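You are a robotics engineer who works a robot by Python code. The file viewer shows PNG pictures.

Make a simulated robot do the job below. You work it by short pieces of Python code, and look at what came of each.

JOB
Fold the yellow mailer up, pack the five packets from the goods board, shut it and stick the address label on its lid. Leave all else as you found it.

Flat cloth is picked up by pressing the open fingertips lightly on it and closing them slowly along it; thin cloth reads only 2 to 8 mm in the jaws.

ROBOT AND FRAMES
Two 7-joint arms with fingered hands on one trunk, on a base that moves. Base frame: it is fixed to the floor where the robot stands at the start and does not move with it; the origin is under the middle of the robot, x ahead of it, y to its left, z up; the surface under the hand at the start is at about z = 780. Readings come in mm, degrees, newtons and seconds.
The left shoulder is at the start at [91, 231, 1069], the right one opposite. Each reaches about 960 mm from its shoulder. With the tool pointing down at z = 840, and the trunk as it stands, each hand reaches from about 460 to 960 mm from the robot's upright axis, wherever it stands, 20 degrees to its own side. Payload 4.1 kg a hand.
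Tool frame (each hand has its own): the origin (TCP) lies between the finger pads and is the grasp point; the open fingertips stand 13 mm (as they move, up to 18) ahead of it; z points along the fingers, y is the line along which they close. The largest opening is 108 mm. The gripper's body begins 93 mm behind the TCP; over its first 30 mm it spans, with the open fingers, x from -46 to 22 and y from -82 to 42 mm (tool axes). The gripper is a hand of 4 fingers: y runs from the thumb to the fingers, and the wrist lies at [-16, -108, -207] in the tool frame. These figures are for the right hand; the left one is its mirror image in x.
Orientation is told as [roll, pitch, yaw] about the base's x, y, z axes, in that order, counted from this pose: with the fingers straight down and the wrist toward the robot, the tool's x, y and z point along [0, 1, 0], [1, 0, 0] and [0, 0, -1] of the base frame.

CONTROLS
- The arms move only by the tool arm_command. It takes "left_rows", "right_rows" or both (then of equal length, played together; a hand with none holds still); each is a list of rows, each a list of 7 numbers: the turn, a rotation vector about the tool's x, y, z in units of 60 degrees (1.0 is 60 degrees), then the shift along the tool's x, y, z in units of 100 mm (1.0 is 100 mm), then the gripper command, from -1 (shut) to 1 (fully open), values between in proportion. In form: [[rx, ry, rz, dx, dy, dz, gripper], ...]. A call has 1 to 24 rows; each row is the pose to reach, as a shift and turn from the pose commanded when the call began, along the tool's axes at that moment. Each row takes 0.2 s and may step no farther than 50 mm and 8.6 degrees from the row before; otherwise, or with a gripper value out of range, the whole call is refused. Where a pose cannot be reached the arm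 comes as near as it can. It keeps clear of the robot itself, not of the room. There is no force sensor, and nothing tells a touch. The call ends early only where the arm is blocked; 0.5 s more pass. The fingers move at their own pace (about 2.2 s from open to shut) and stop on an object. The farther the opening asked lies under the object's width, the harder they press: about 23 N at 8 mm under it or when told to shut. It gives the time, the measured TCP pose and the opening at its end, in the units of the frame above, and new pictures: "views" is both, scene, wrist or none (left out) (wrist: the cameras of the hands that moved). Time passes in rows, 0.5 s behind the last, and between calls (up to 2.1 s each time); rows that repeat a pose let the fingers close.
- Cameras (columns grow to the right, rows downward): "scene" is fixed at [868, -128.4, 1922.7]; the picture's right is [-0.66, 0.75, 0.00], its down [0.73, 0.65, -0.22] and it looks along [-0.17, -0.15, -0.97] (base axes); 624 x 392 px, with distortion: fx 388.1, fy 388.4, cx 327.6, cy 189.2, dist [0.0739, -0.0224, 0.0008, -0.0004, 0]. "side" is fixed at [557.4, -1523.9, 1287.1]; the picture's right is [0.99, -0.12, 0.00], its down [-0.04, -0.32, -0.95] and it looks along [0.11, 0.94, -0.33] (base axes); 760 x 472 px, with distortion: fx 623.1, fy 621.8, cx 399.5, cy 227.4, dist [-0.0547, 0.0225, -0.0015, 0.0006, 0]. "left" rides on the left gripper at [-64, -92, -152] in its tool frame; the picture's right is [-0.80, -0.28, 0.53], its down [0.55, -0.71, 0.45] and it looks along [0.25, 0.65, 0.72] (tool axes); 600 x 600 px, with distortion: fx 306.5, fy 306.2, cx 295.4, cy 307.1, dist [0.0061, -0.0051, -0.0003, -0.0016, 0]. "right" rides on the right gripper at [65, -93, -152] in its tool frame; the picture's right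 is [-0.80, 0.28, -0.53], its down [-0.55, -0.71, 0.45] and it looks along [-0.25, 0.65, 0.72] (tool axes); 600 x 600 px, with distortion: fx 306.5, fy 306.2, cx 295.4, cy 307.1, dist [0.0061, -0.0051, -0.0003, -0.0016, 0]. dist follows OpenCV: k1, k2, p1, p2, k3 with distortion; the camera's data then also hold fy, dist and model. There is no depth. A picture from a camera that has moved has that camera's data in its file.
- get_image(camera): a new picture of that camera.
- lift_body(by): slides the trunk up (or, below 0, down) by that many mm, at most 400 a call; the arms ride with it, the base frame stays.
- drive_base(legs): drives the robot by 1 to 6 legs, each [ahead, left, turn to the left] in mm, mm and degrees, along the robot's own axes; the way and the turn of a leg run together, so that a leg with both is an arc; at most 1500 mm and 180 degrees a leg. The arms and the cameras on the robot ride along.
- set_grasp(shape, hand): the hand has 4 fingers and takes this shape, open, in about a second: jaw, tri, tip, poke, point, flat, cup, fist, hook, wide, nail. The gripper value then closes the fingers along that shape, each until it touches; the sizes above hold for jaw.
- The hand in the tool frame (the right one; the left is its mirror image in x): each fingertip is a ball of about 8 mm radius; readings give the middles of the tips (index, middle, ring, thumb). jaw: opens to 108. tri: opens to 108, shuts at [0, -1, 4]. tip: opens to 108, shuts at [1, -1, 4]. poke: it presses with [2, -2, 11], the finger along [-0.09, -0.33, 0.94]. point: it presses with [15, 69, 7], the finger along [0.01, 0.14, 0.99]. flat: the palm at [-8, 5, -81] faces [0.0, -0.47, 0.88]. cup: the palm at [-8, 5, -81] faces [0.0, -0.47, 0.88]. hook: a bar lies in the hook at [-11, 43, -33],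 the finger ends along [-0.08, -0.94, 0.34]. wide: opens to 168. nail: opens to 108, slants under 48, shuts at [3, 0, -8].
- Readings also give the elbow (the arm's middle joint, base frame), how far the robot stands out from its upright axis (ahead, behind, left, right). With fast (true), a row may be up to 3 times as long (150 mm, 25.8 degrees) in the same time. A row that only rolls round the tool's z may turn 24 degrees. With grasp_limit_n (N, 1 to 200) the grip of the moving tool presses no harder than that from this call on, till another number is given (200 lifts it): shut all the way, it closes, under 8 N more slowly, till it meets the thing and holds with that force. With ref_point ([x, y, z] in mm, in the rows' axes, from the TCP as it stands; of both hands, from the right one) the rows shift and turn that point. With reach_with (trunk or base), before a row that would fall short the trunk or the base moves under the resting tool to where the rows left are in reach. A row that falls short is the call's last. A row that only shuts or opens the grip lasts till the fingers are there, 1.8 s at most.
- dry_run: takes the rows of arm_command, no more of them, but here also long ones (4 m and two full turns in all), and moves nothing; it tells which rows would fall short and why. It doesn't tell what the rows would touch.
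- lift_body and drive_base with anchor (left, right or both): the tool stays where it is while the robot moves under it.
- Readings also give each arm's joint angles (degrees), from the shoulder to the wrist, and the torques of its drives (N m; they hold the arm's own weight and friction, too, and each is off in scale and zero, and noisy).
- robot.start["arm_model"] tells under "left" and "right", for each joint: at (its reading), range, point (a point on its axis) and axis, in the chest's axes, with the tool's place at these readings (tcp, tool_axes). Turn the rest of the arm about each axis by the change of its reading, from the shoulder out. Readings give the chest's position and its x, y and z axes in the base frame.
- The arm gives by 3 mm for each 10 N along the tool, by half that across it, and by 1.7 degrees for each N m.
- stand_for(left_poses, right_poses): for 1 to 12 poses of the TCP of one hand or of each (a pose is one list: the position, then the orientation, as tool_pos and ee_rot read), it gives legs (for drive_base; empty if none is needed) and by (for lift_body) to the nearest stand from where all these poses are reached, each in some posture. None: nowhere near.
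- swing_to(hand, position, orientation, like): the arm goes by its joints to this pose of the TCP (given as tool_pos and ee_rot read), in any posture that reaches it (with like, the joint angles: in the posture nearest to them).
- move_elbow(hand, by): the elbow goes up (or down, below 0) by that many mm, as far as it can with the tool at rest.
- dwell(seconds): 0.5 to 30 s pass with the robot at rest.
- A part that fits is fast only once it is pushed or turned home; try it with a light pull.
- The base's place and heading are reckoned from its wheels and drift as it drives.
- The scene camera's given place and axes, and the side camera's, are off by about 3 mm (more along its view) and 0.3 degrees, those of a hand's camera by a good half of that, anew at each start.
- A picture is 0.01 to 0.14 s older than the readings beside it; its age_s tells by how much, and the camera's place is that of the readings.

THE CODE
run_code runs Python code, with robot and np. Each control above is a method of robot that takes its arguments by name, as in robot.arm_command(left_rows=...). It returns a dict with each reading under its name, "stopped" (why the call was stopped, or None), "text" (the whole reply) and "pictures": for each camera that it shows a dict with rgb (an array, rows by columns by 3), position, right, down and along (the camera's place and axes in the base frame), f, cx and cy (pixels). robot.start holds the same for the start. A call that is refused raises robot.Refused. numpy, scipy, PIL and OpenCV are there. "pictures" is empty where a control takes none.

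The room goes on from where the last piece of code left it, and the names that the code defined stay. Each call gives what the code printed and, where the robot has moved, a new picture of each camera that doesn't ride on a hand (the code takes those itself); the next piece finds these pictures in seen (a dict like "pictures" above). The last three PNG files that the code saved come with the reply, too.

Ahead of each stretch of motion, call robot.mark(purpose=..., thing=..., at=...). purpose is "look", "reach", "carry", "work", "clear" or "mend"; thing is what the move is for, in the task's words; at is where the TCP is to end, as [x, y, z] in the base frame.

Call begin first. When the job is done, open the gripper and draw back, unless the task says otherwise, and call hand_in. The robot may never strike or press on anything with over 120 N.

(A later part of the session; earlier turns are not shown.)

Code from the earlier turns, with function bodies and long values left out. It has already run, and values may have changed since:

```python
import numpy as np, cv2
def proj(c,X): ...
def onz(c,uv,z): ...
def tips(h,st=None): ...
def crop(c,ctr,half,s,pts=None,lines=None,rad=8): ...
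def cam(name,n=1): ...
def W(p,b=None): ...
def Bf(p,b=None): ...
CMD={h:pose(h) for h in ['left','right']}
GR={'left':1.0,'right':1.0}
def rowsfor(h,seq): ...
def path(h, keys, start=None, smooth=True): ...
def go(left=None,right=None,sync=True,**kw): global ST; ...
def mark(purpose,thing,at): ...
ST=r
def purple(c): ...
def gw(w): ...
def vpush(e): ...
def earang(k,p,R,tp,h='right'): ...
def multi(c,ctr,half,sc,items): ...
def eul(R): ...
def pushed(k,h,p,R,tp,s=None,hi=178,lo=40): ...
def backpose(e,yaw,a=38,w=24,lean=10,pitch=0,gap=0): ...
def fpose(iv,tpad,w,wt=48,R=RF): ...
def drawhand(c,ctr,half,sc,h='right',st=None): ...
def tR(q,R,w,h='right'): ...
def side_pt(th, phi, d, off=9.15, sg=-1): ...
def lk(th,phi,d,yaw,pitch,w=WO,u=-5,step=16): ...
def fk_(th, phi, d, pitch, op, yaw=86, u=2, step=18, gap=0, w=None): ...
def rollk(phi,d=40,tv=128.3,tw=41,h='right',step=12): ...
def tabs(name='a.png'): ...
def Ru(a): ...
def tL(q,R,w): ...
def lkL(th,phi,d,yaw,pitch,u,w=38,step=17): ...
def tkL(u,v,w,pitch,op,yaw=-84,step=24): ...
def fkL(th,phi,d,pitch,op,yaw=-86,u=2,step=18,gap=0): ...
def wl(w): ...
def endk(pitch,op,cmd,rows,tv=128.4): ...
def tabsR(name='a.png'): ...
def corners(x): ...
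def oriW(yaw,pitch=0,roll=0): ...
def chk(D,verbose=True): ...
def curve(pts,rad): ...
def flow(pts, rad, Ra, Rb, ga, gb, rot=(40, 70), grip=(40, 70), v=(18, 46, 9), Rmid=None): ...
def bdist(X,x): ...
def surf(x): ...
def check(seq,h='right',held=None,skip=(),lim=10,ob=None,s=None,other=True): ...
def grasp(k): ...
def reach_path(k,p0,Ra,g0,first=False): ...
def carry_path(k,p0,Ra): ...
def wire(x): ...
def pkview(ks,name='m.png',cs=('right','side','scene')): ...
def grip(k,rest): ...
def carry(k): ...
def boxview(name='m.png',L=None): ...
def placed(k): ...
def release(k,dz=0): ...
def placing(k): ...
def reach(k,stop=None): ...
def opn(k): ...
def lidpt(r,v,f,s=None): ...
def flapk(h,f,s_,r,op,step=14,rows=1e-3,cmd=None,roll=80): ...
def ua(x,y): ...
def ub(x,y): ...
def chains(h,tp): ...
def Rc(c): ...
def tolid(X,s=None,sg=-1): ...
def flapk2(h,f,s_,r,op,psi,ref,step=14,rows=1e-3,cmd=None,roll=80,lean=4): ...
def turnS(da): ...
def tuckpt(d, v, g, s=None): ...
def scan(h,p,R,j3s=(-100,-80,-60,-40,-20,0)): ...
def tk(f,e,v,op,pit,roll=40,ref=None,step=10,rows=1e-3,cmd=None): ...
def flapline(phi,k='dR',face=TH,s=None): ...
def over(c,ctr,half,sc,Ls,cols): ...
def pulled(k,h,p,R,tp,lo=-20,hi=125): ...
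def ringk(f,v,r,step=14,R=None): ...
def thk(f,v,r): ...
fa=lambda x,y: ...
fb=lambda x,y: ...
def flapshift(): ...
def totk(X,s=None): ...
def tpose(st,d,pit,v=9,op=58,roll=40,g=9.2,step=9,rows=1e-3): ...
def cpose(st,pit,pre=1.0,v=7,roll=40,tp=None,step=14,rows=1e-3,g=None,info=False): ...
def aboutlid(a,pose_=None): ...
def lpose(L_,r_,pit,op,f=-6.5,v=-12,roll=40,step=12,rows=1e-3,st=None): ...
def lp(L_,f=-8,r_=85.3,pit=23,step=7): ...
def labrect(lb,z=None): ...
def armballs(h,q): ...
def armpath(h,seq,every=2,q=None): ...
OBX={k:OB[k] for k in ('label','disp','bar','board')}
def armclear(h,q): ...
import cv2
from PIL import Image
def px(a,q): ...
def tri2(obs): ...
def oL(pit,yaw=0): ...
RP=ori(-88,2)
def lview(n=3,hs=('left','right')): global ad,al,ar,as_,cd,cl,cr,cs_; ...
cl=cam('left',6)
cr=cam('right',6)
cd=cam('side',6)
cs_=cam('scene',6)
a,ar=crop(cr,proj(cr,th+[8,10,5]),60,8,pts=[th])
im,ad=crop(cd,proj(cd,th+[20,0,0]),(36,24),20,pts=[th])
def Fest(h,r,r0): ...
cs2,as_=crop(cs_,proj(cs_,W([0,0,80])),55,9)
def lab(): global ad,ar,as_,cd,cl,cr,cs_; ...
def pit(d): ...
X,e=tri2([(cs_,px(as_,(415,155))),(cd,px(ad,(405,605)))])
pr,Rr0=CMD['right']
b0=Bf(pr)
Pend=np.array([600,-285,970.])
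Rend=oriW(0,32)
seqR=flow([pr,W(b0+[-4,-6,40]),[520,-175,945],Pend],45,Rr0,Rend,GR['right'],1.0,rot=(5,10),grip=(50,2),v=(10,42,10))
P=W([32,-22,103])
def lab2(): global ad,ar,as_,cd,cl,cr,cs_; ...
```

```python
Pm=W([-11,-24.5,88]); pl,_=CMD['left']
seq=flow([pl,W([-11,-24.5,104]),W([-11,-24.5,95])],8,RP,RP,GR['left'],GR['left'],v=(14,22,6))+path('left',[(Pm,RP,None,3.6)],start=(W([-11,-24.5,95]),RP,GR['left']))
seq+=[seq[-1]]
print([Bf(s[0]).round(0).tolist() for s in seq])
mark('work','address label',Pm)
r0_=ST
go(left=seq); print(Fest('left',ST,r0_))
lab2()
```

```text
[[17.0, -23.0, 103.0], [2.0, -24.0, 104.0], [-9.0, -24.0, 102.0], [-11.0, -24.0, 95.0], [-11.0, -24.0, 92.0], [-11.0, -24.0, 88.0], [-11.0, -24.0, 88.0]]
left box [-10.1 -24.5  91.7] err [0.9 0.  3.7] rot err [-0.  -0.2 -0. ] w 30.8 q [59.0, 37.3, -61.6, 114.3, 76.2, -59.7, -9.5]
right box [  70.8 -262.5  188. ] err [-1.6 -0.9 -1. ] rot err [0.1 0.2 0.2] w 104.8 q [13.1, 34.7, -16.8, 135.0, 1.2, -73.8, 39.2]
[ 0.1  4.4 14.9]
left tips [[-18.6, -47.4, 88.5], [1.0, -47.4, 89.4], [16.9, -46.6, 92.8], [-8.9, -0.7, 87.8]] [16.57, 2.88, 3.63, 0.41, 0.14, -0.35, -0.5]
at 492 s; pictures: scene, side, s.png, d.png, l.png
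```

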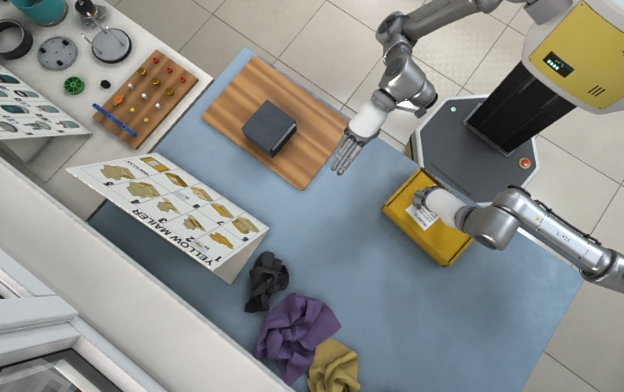

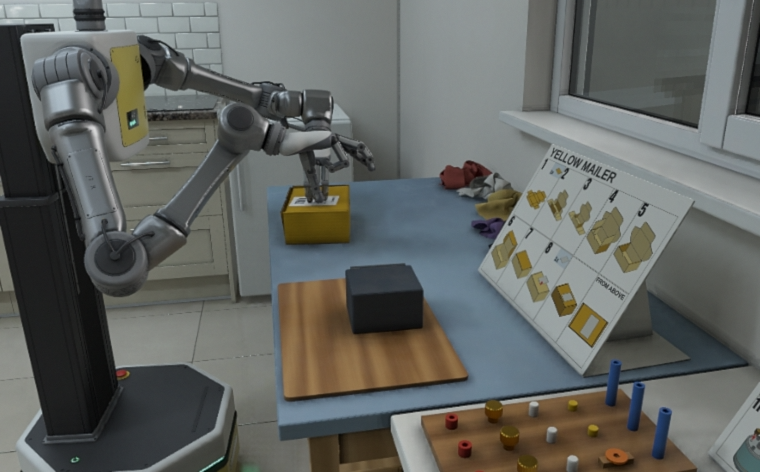

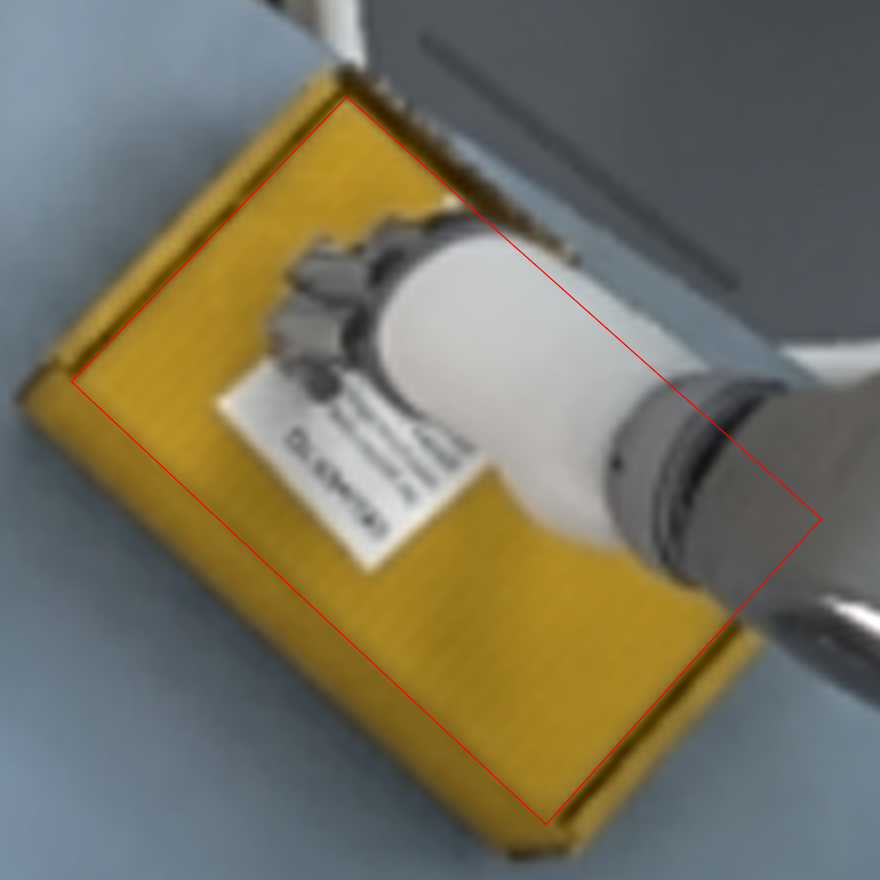

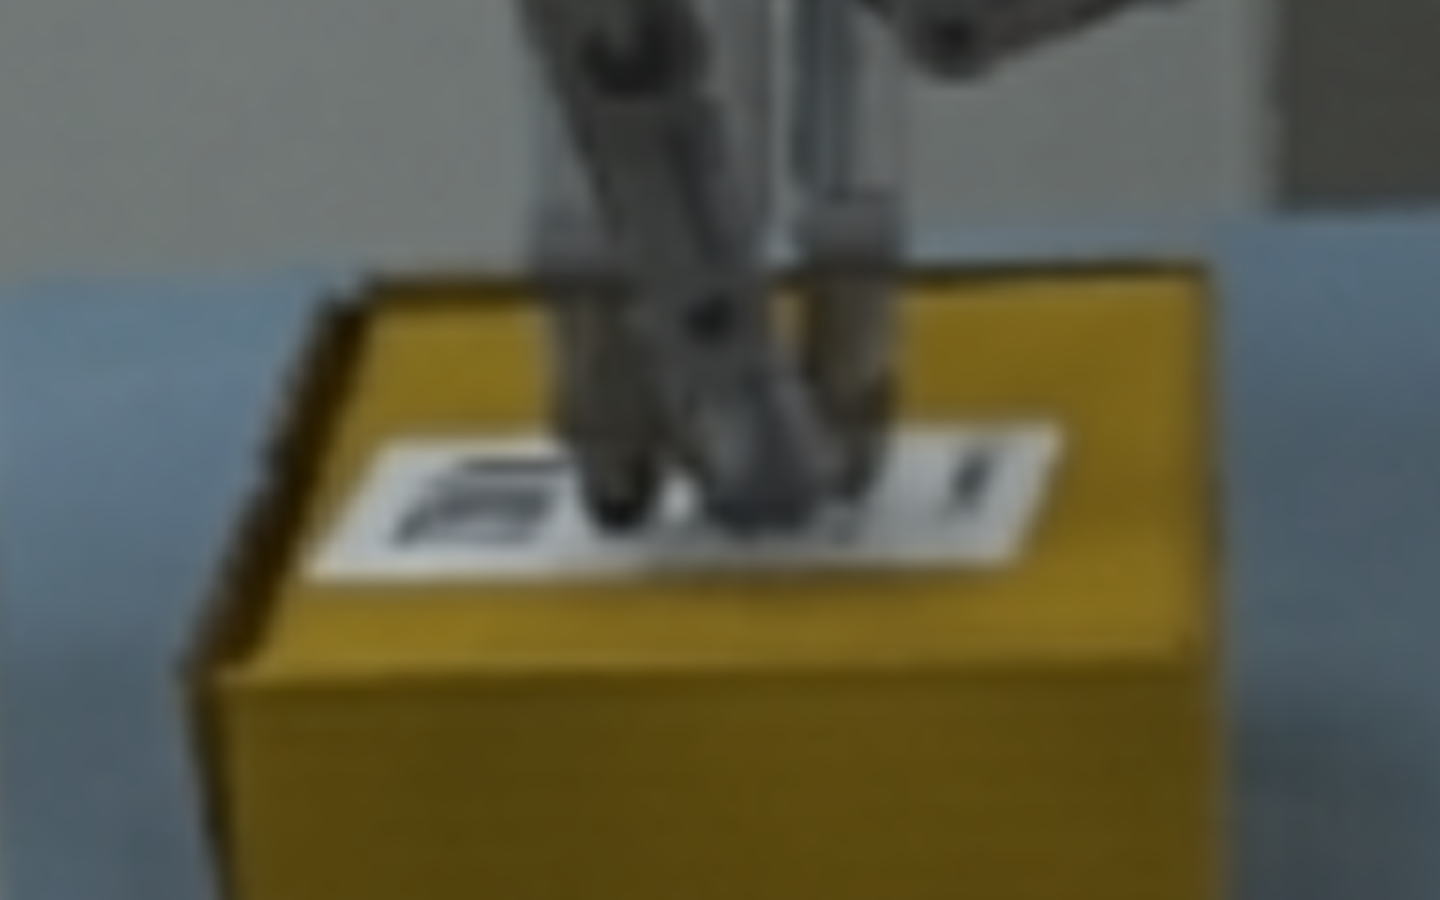

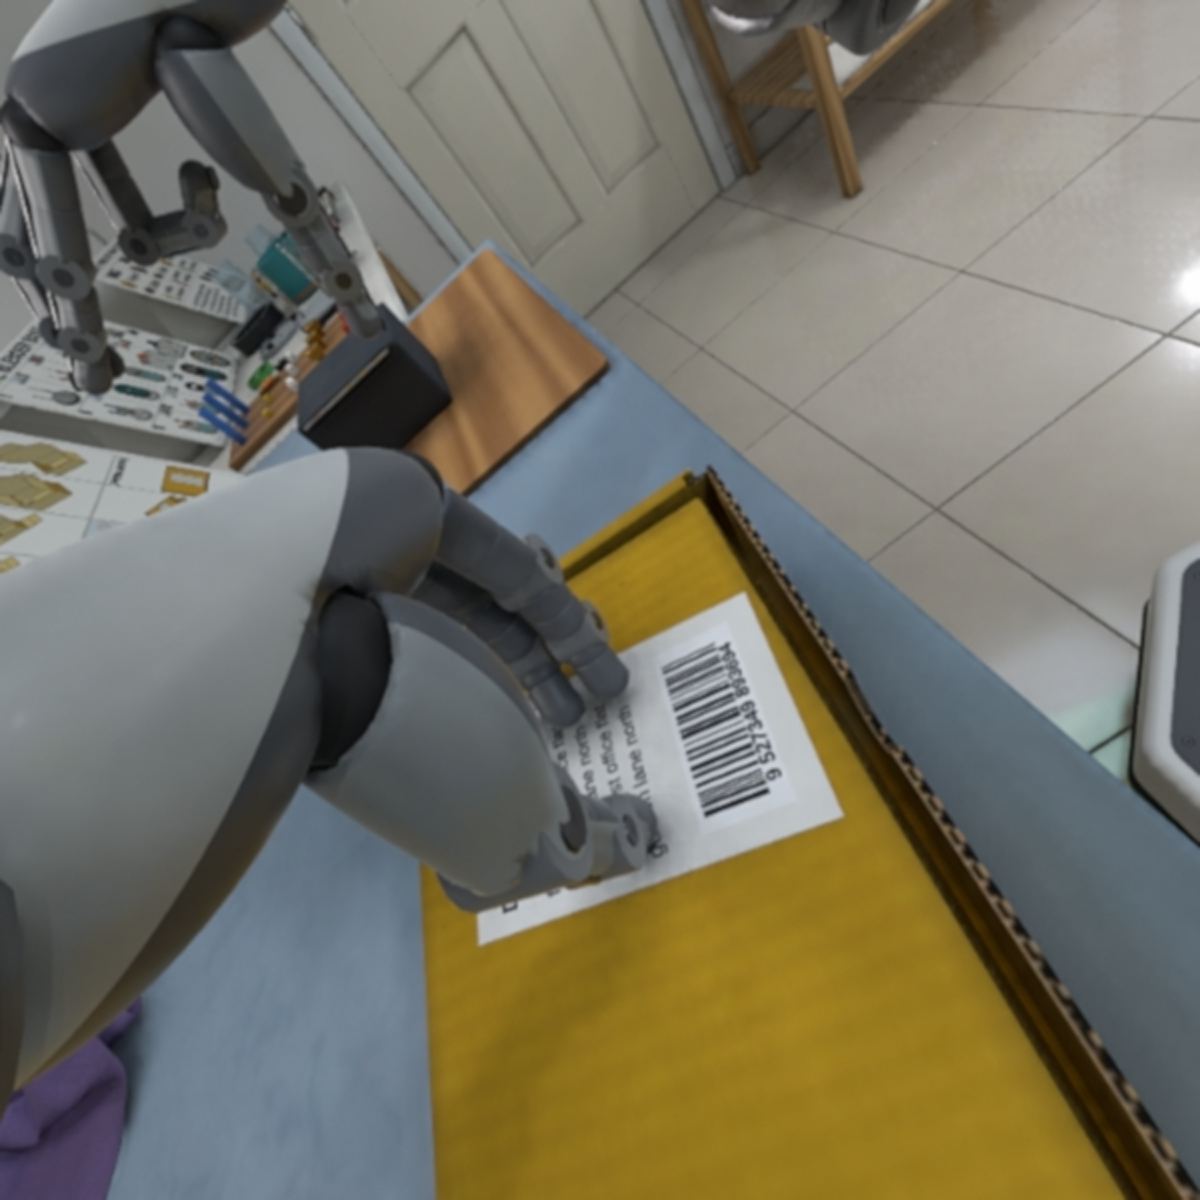

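```python
Pn=W([-48,-21,87.3]); pl,_=CMD['left']; g=GR['left']
seq=[(W(b),RP,g) for b in ([-11,-24.5,95],[-15,-24,102],[-30,-22.5,104],[-44,-21.3,101],[-48,-21,95],[-48,-21,91],[-48,-21,87.3],[-48,-21,87.3])]
armpath('left',seq,4)
mark('work','address label',Pn)
go(left=seq); print(Fest('left',ST,r0_))
lab2()
```

```text
0 [530.0, -44.0, 876.0] [59, 37, -61, 114, 77, -60, -9] e0 wrist [549.0, 71.0, 1079.0] table 194(41) box 114 board 406
4 [493.0, -38.0, 876.0] [57, 39, -62, 121, 73, -60, -4] e0 wrist [512.0, 77.0, 1079.0] table 194(41) box 114 board 413
7 [493.0, -38.0, 868.0] [56, 39, -63, 121, 72, -60, -4] e0 wrist [512.0, 77.0, 1071.0] table 186(41) box 106 board 410
left box [-46.  -20.4  90.3] err [2.  0.6 3. ] rot err [ 0.1  0.1 -0. ] w 33.2 q [56.7, 39.0, -62.4, 121.2, 72.0, -60.1, -4.3]
right box [  71.1 -262.5  187.5] err [-1.3 -0.9 -1.5] rot err [0.1 0.2 0.2] w 104.8 q [13.1, 34.7, -16.8, 134.9, 1.3, -73.8, 39.1]
[ 0.2  2.5 11.1]
left tips [[-54.5, -43.3, 87.1], [-34.9, -43.3, 88.0], [-19.0, -42.4, 91.2], [-45.8, 2.2, 88.0]] [17.35, 4.08, 5.94, 0.81, -0.46, 0.04, -0.56]
at 494 s; pictures: scene, side, s.png, d.png, l.png
```

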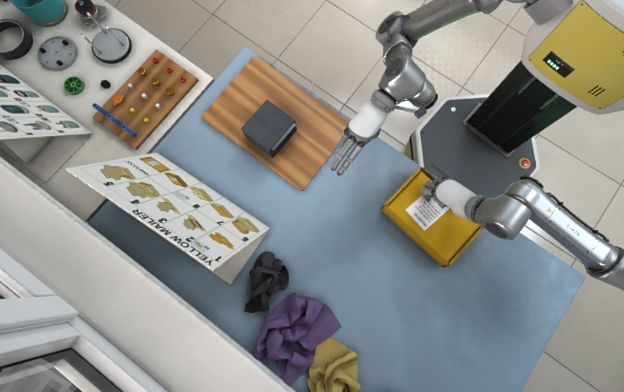

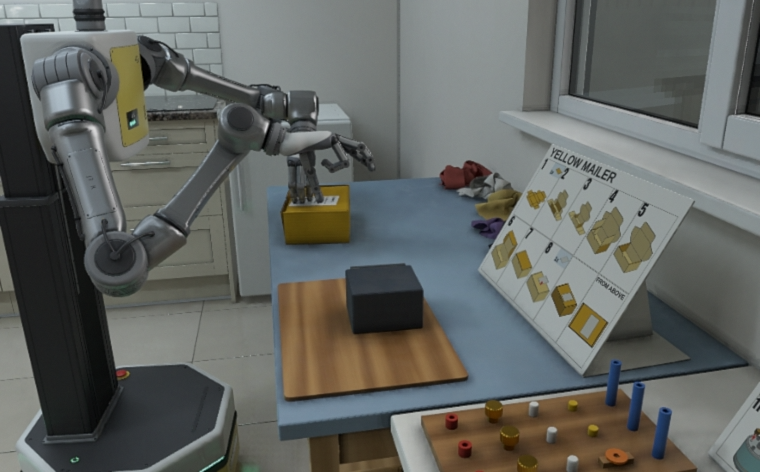

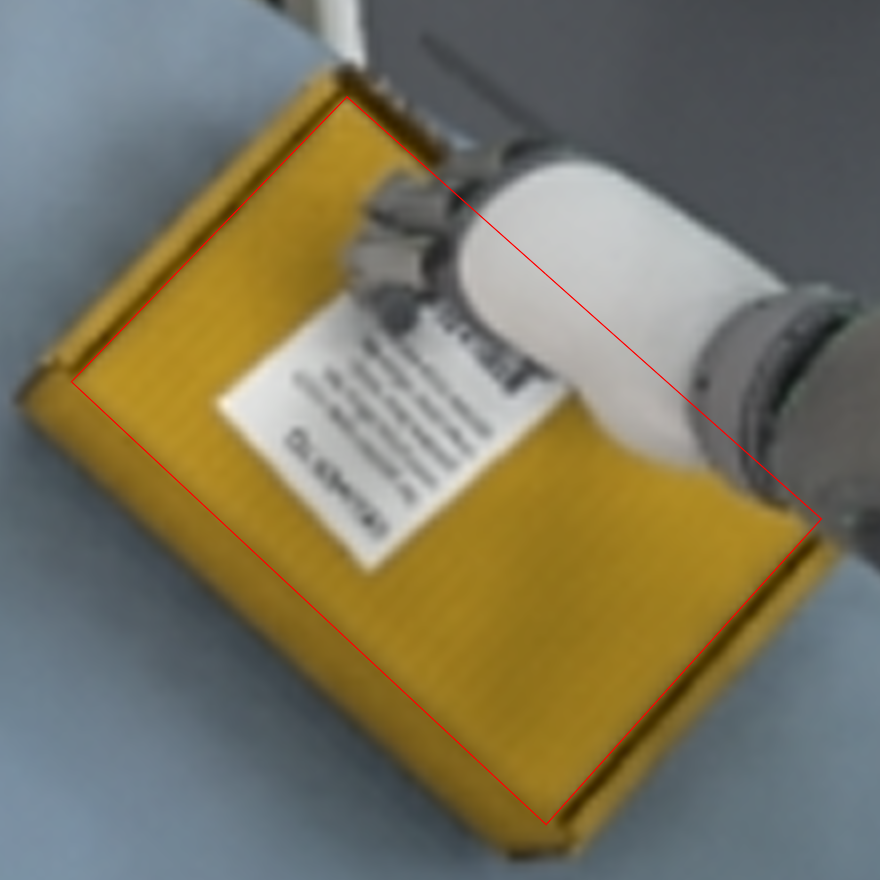

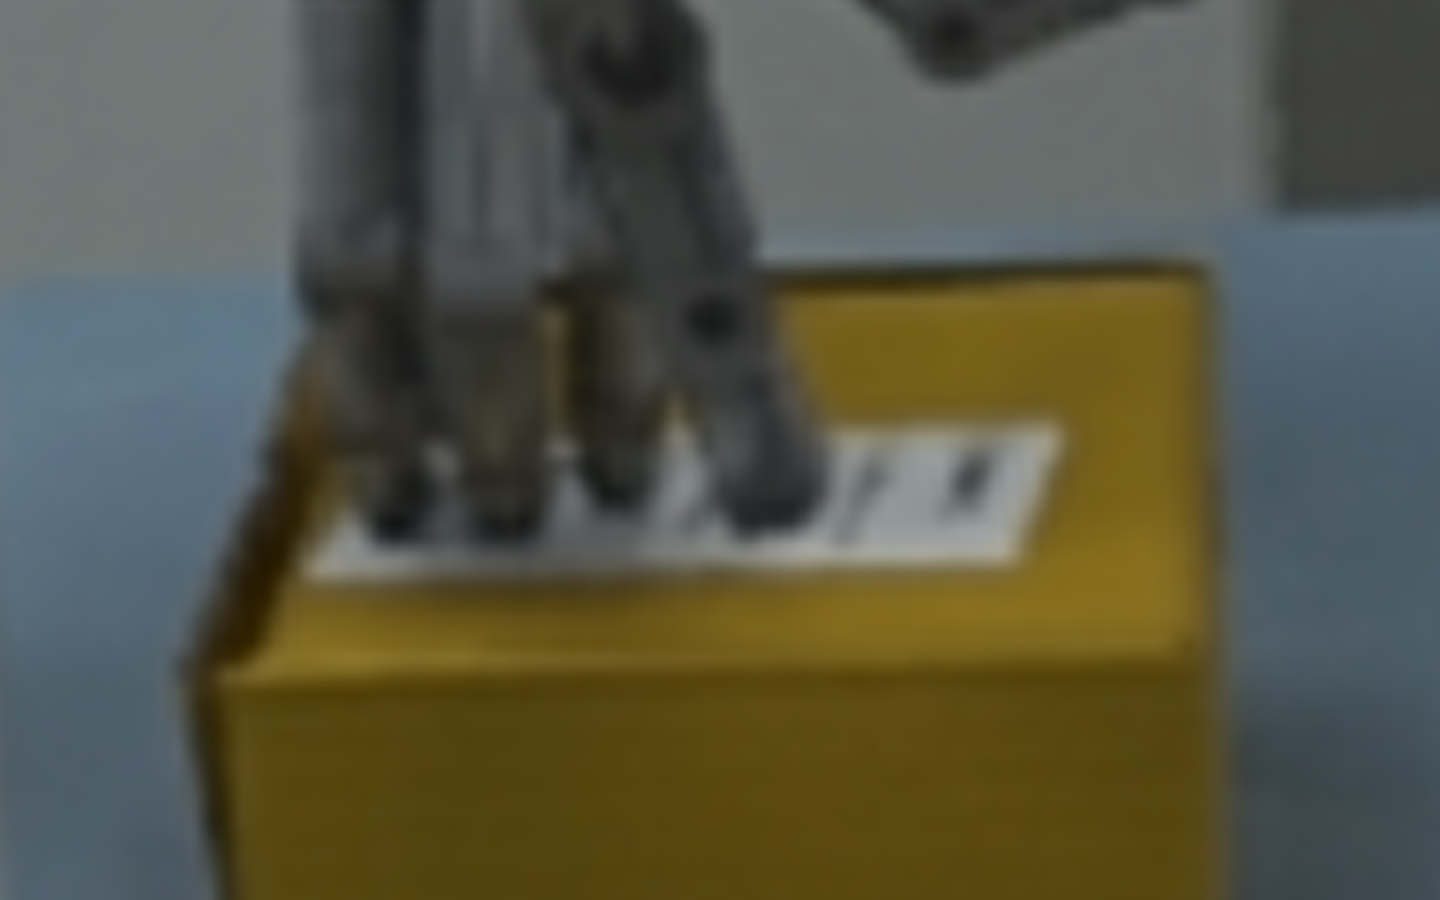

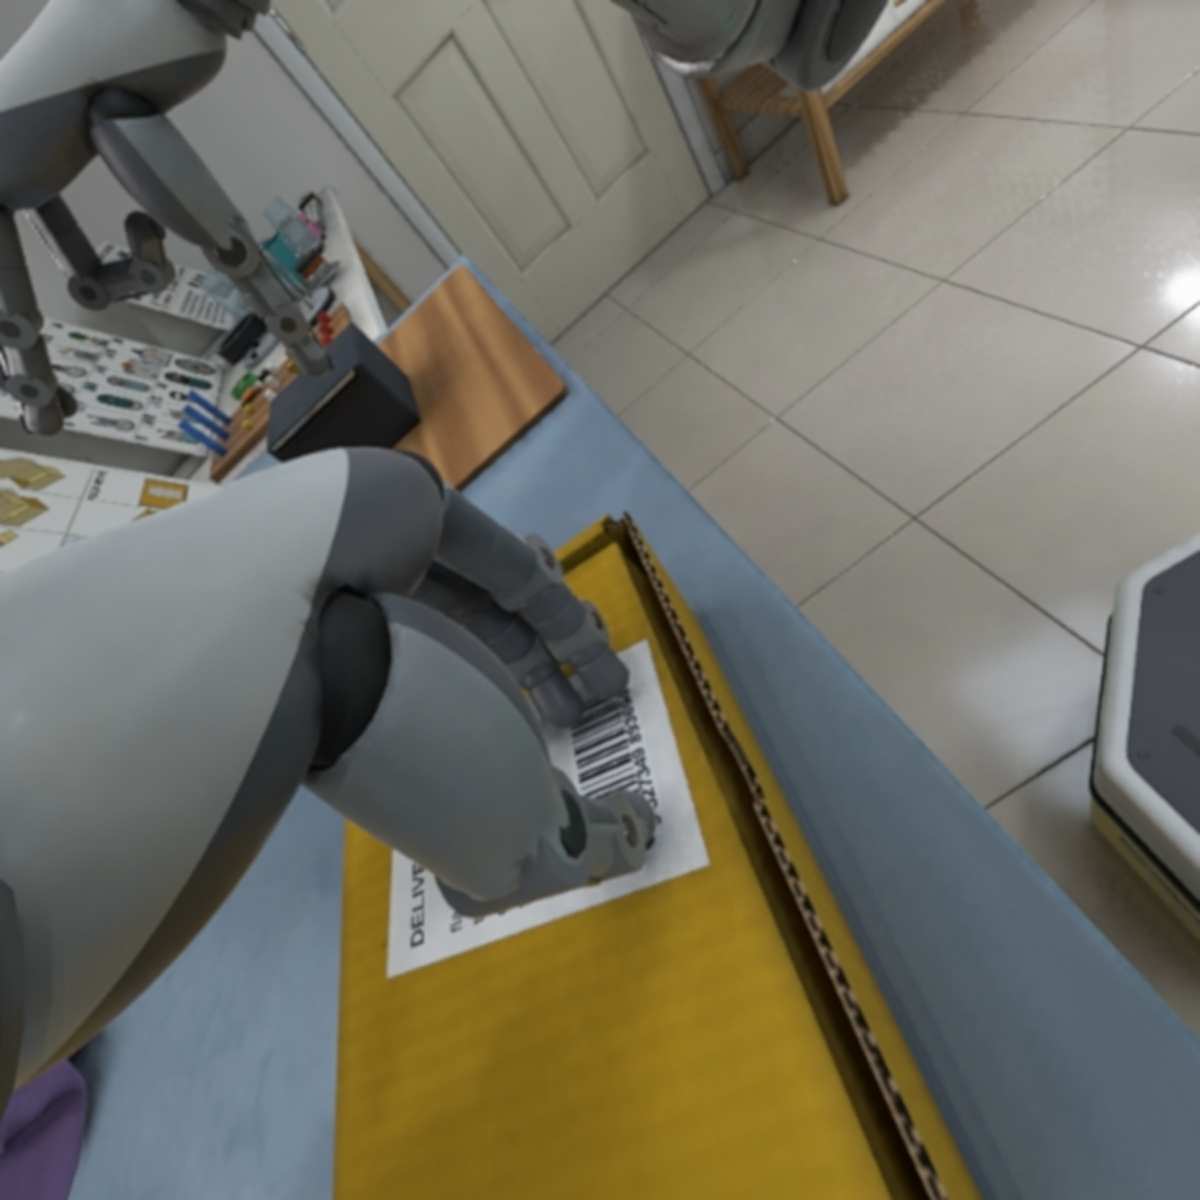

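```python
Pf=W([26.5,-28,89]); g=GR['left']
seq=[(W(b),RP,g) for b in ([-48,-21,94.5],[-43,-21.5,102],[-24,-23,105.5],[2,-25.5,105.5],[21,-27.5,102.5],[26.5,-28,96],[26.5,-28,92.3],[26.5,-28,89],[26.5,-28,89])]
mark('work','address label',Pf)
go(left=seq); print(Fest('left',ST,r0_))
lab2()
pl,_=CMD['left']; PLe=np.array([600,235,985.]); RLe=oriW(-55,22)
seqL=flow([pl,W([26.5,-28,150]),PLe],55,RP,RLe,GR['left'],gw(108),rot=(40,5),grip=(25,5),v=(7,42,10))
print(len(seqL),check(seqL,'left',lim=40,ob=OBX)); armpath('left',seqL,2)
```

```text
left box [ 28.2 -27.4  91.9] err [1.7 0.6 2.9] rot err [ 0.1 -0.  -0.1] w 31.2 q [61.4, 34.9, -60.8, 106.4, 80.5, -60.0, -15.3]
right box [  72.1 -261.7  186.6] err [-0.3 -0.1 -2.4] rot err [0.1 0.2 0.2] w 104.8 q [13.0, 34.7, -16.8, 135.0, 1.2, -73.8, 39.2]
[-0.2  2.3  9.3]
left tips [[19.7, -50.3, 88.6], [39.3, -50.3, 89.6], [55.2, -49.5, 92.9], [28.9, -4.9, 88.0]] [19.26, 3.65, 5.21, 0.83, -0.02, -0.22, -0.52]
12 {'B': (19.3, 0, 'ring3.0'), 'L': (10.0, 0, 'middle3.0')}
0 [567.0, -49.0, 882.0] [62, 35, -60, 106, 81, -60, -15] e0 wrist [586.0, 66.0, 1085.0] table 199(41) box 119 board 401
2 [569.0, -29.0, 927.0] [63, 39, -57, 111, 83, -61, -11] e0 wrist [581.0, 92.0, 1127.0] table 238(47) box 163 board 445
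4 [578.0, 43.0, 949.0] [56, 50, -51, 119, 81, -56, -7] e0 wrist [562.0, 181.0, 1137.0] table 239(47) box 180 board 525
6 [587.0, 119.0, 963.0] [48, 61, -44, 123, 81, -50, -5] e0 wrist [542.0, 268.0, 1137.0] table 249(47) box 209 board 603
8 [594.0, 182.0, 975.0] [41, 69, -38, 124, 83, -43, -4] e0 wrist [524.0, 337.0, 1137.0] table 270(41) box 250 board 668
10 [599.0, 223.0, 983.0] [36, 74, -34, 124, 86, -38, -5] e0 wrist [513.0, 378.0, 1136.0] table 273(41) box 279 board 708
11 [600.0, 235.0, 985.0] [35, 75, -33, 123, 88, -37, -6] e0 wrist [511.0, 390.0, 1136.0] table 274(41) box 289 board 720
at 496 s; pictures: scene, side, s.png, d.png, l.png
```

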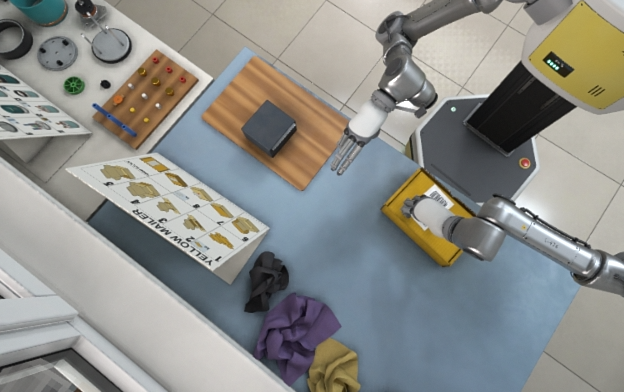

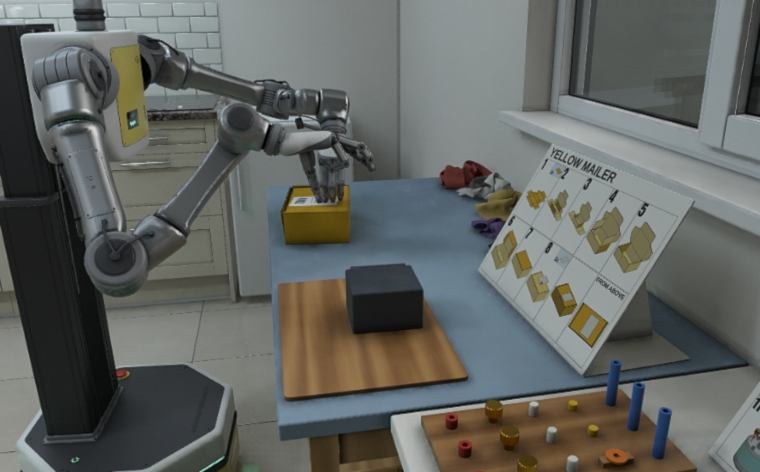

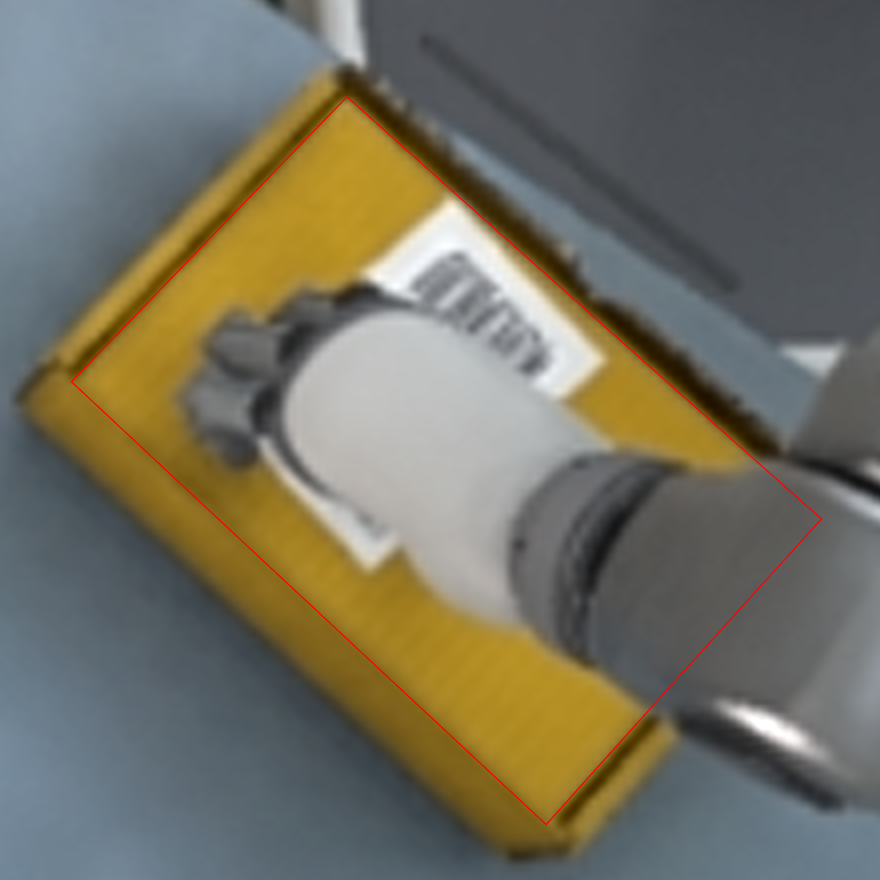

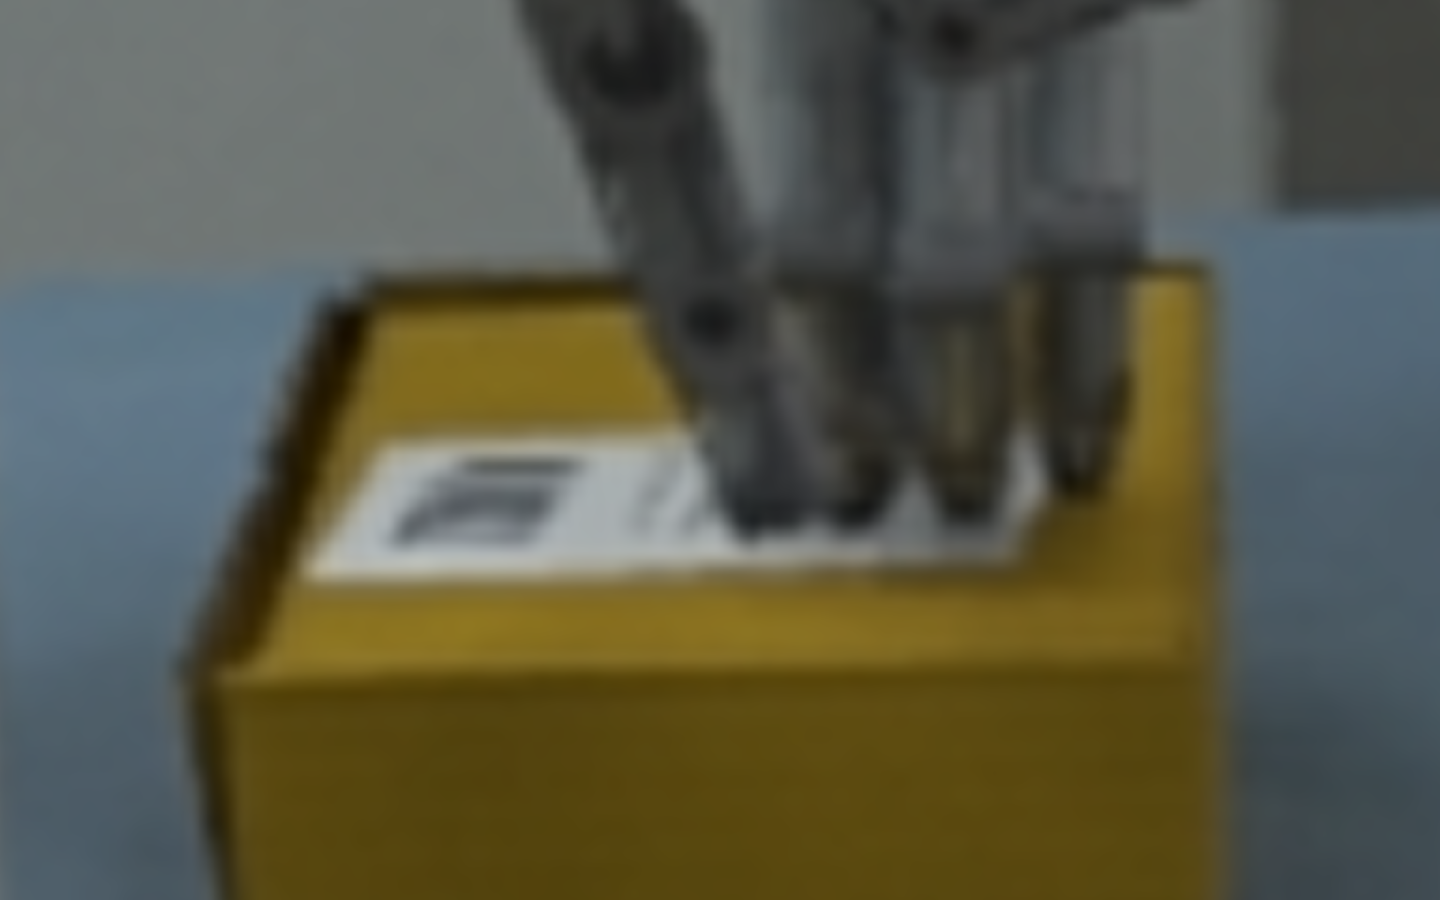

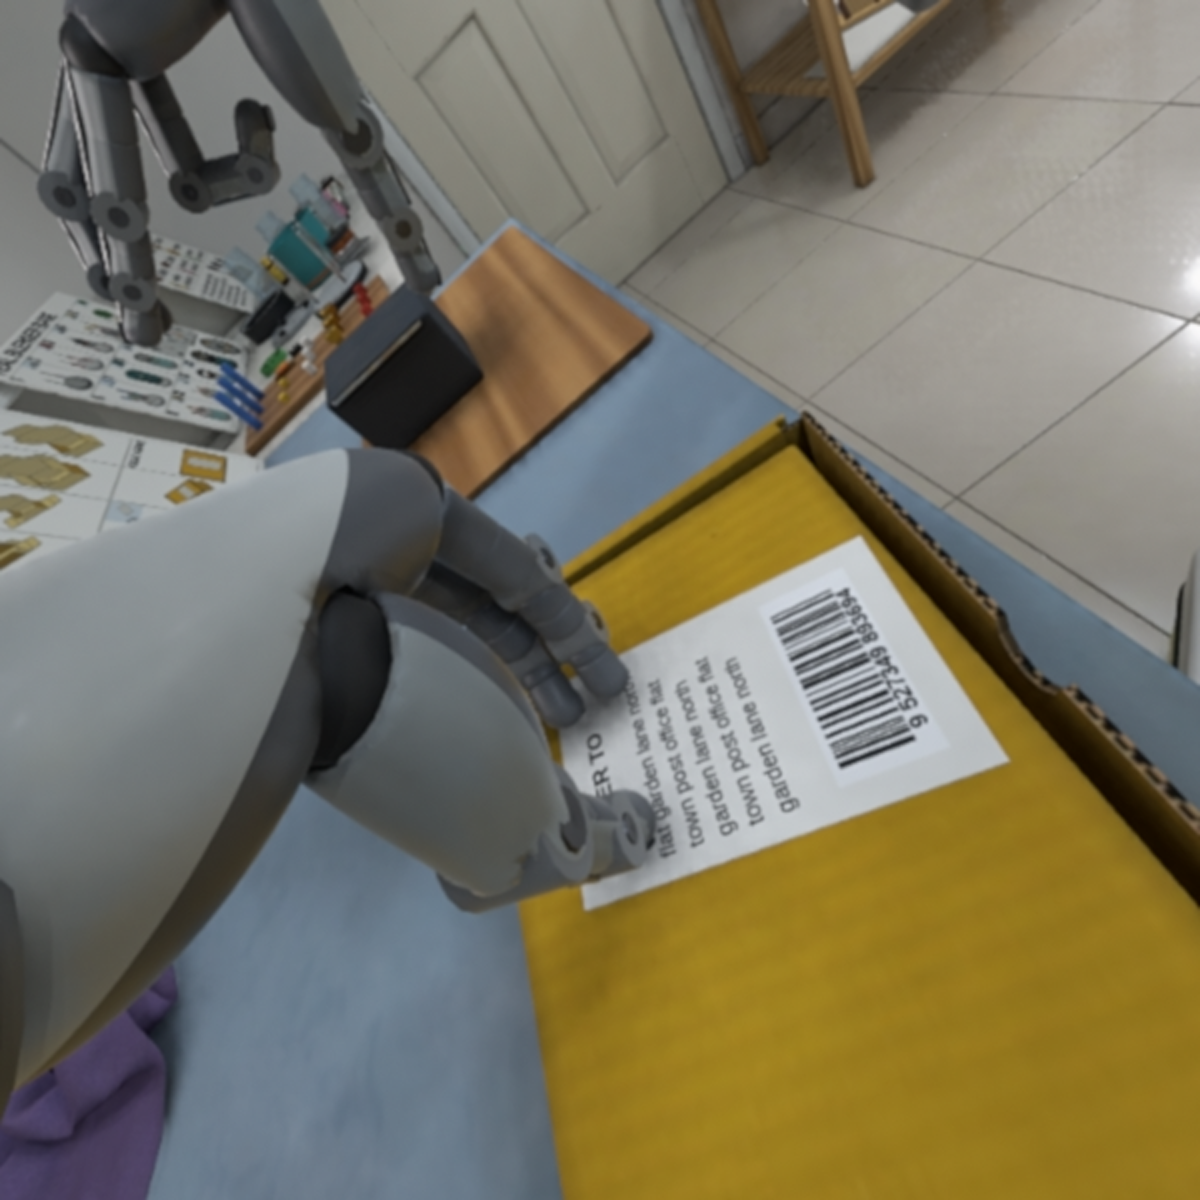

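```python
seqL=flow([pl,W([26.5,-28,150]),PLe],55,RP,RLe,GR['left'],gw(125),rot=(40,5),grip=(25,5),v=(7,42,10))
mark('clear','address label',PLe)
go(left=seqL)
cs_=cam('scene',6); cd=cam('side',6); cl=cam('left',4); cr=cam('right',4)
st=robot.start['pictures']
a=cv2.resize(st['scene']['rgb'].astype(np.uint8),None,fx=1.55,fy=1.55,interpolation=cv2.INTER_CUBIC); b=cv2.resize(cs_['rgb'].astype(np.uint8),None,fx=1.55,fy=1.55,interpolation=cv2.INTER_CUBIC)
c=cv2.resize(st['side']['rgb'].astype(np.uint8),(a.shape[1],a.shape[0]),interpolation=cv2.INTER_CUBIC); d=cv2.resize(cd['rgb'].astype(np.uint8),(a.shape[1],a.shape[0]),interpolation=cv2.INTER_CUBIC)
Image.fromarray(np.vstack([np.hstack([a,b]),np.hstack([c,d])])).save('m.png')
a,as_=crop(cs_,proj(cs_,W([0,0,80])),55,8); b,ad=crop(cd,proj(cd,W([-5,-21,60])),55,8)
Image.fromarray(np.hstack([a,b]).astype(np.uint8)).save('s.png')
Image.fromarray(np.hstack([cv2.resize(x['rgb'].astype(np.uint8),None,fx=1.5,fy=1.5,interpolation=cv2.INTER_CUBIC) for x in (cl,cr)])).save('l.png')
print(purple(cs_))
```

```text
left box [ 45.9 259.4 203. ] err [ 2.3  1.8 -1. ] rot err [-0.1  0.1 -0.2] w 123.9 q [34.8, 75.5, -33.1, 123.3, 88.4, -36.5, -7.1]
right box [  72.5 -261.5  189. ] err [0.1 0.1 0. ] rot err [-0.   0.2  0.1] w 104.8 q [13.0, 34.7, -16.8, 134.8, 1.1, -73.6, 39.1]
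(array([ 421.82, -118.67,   19.  ]), np.int32(4397))
at 500 s; pictures: scene, side, m.png, s.png, l.png
```

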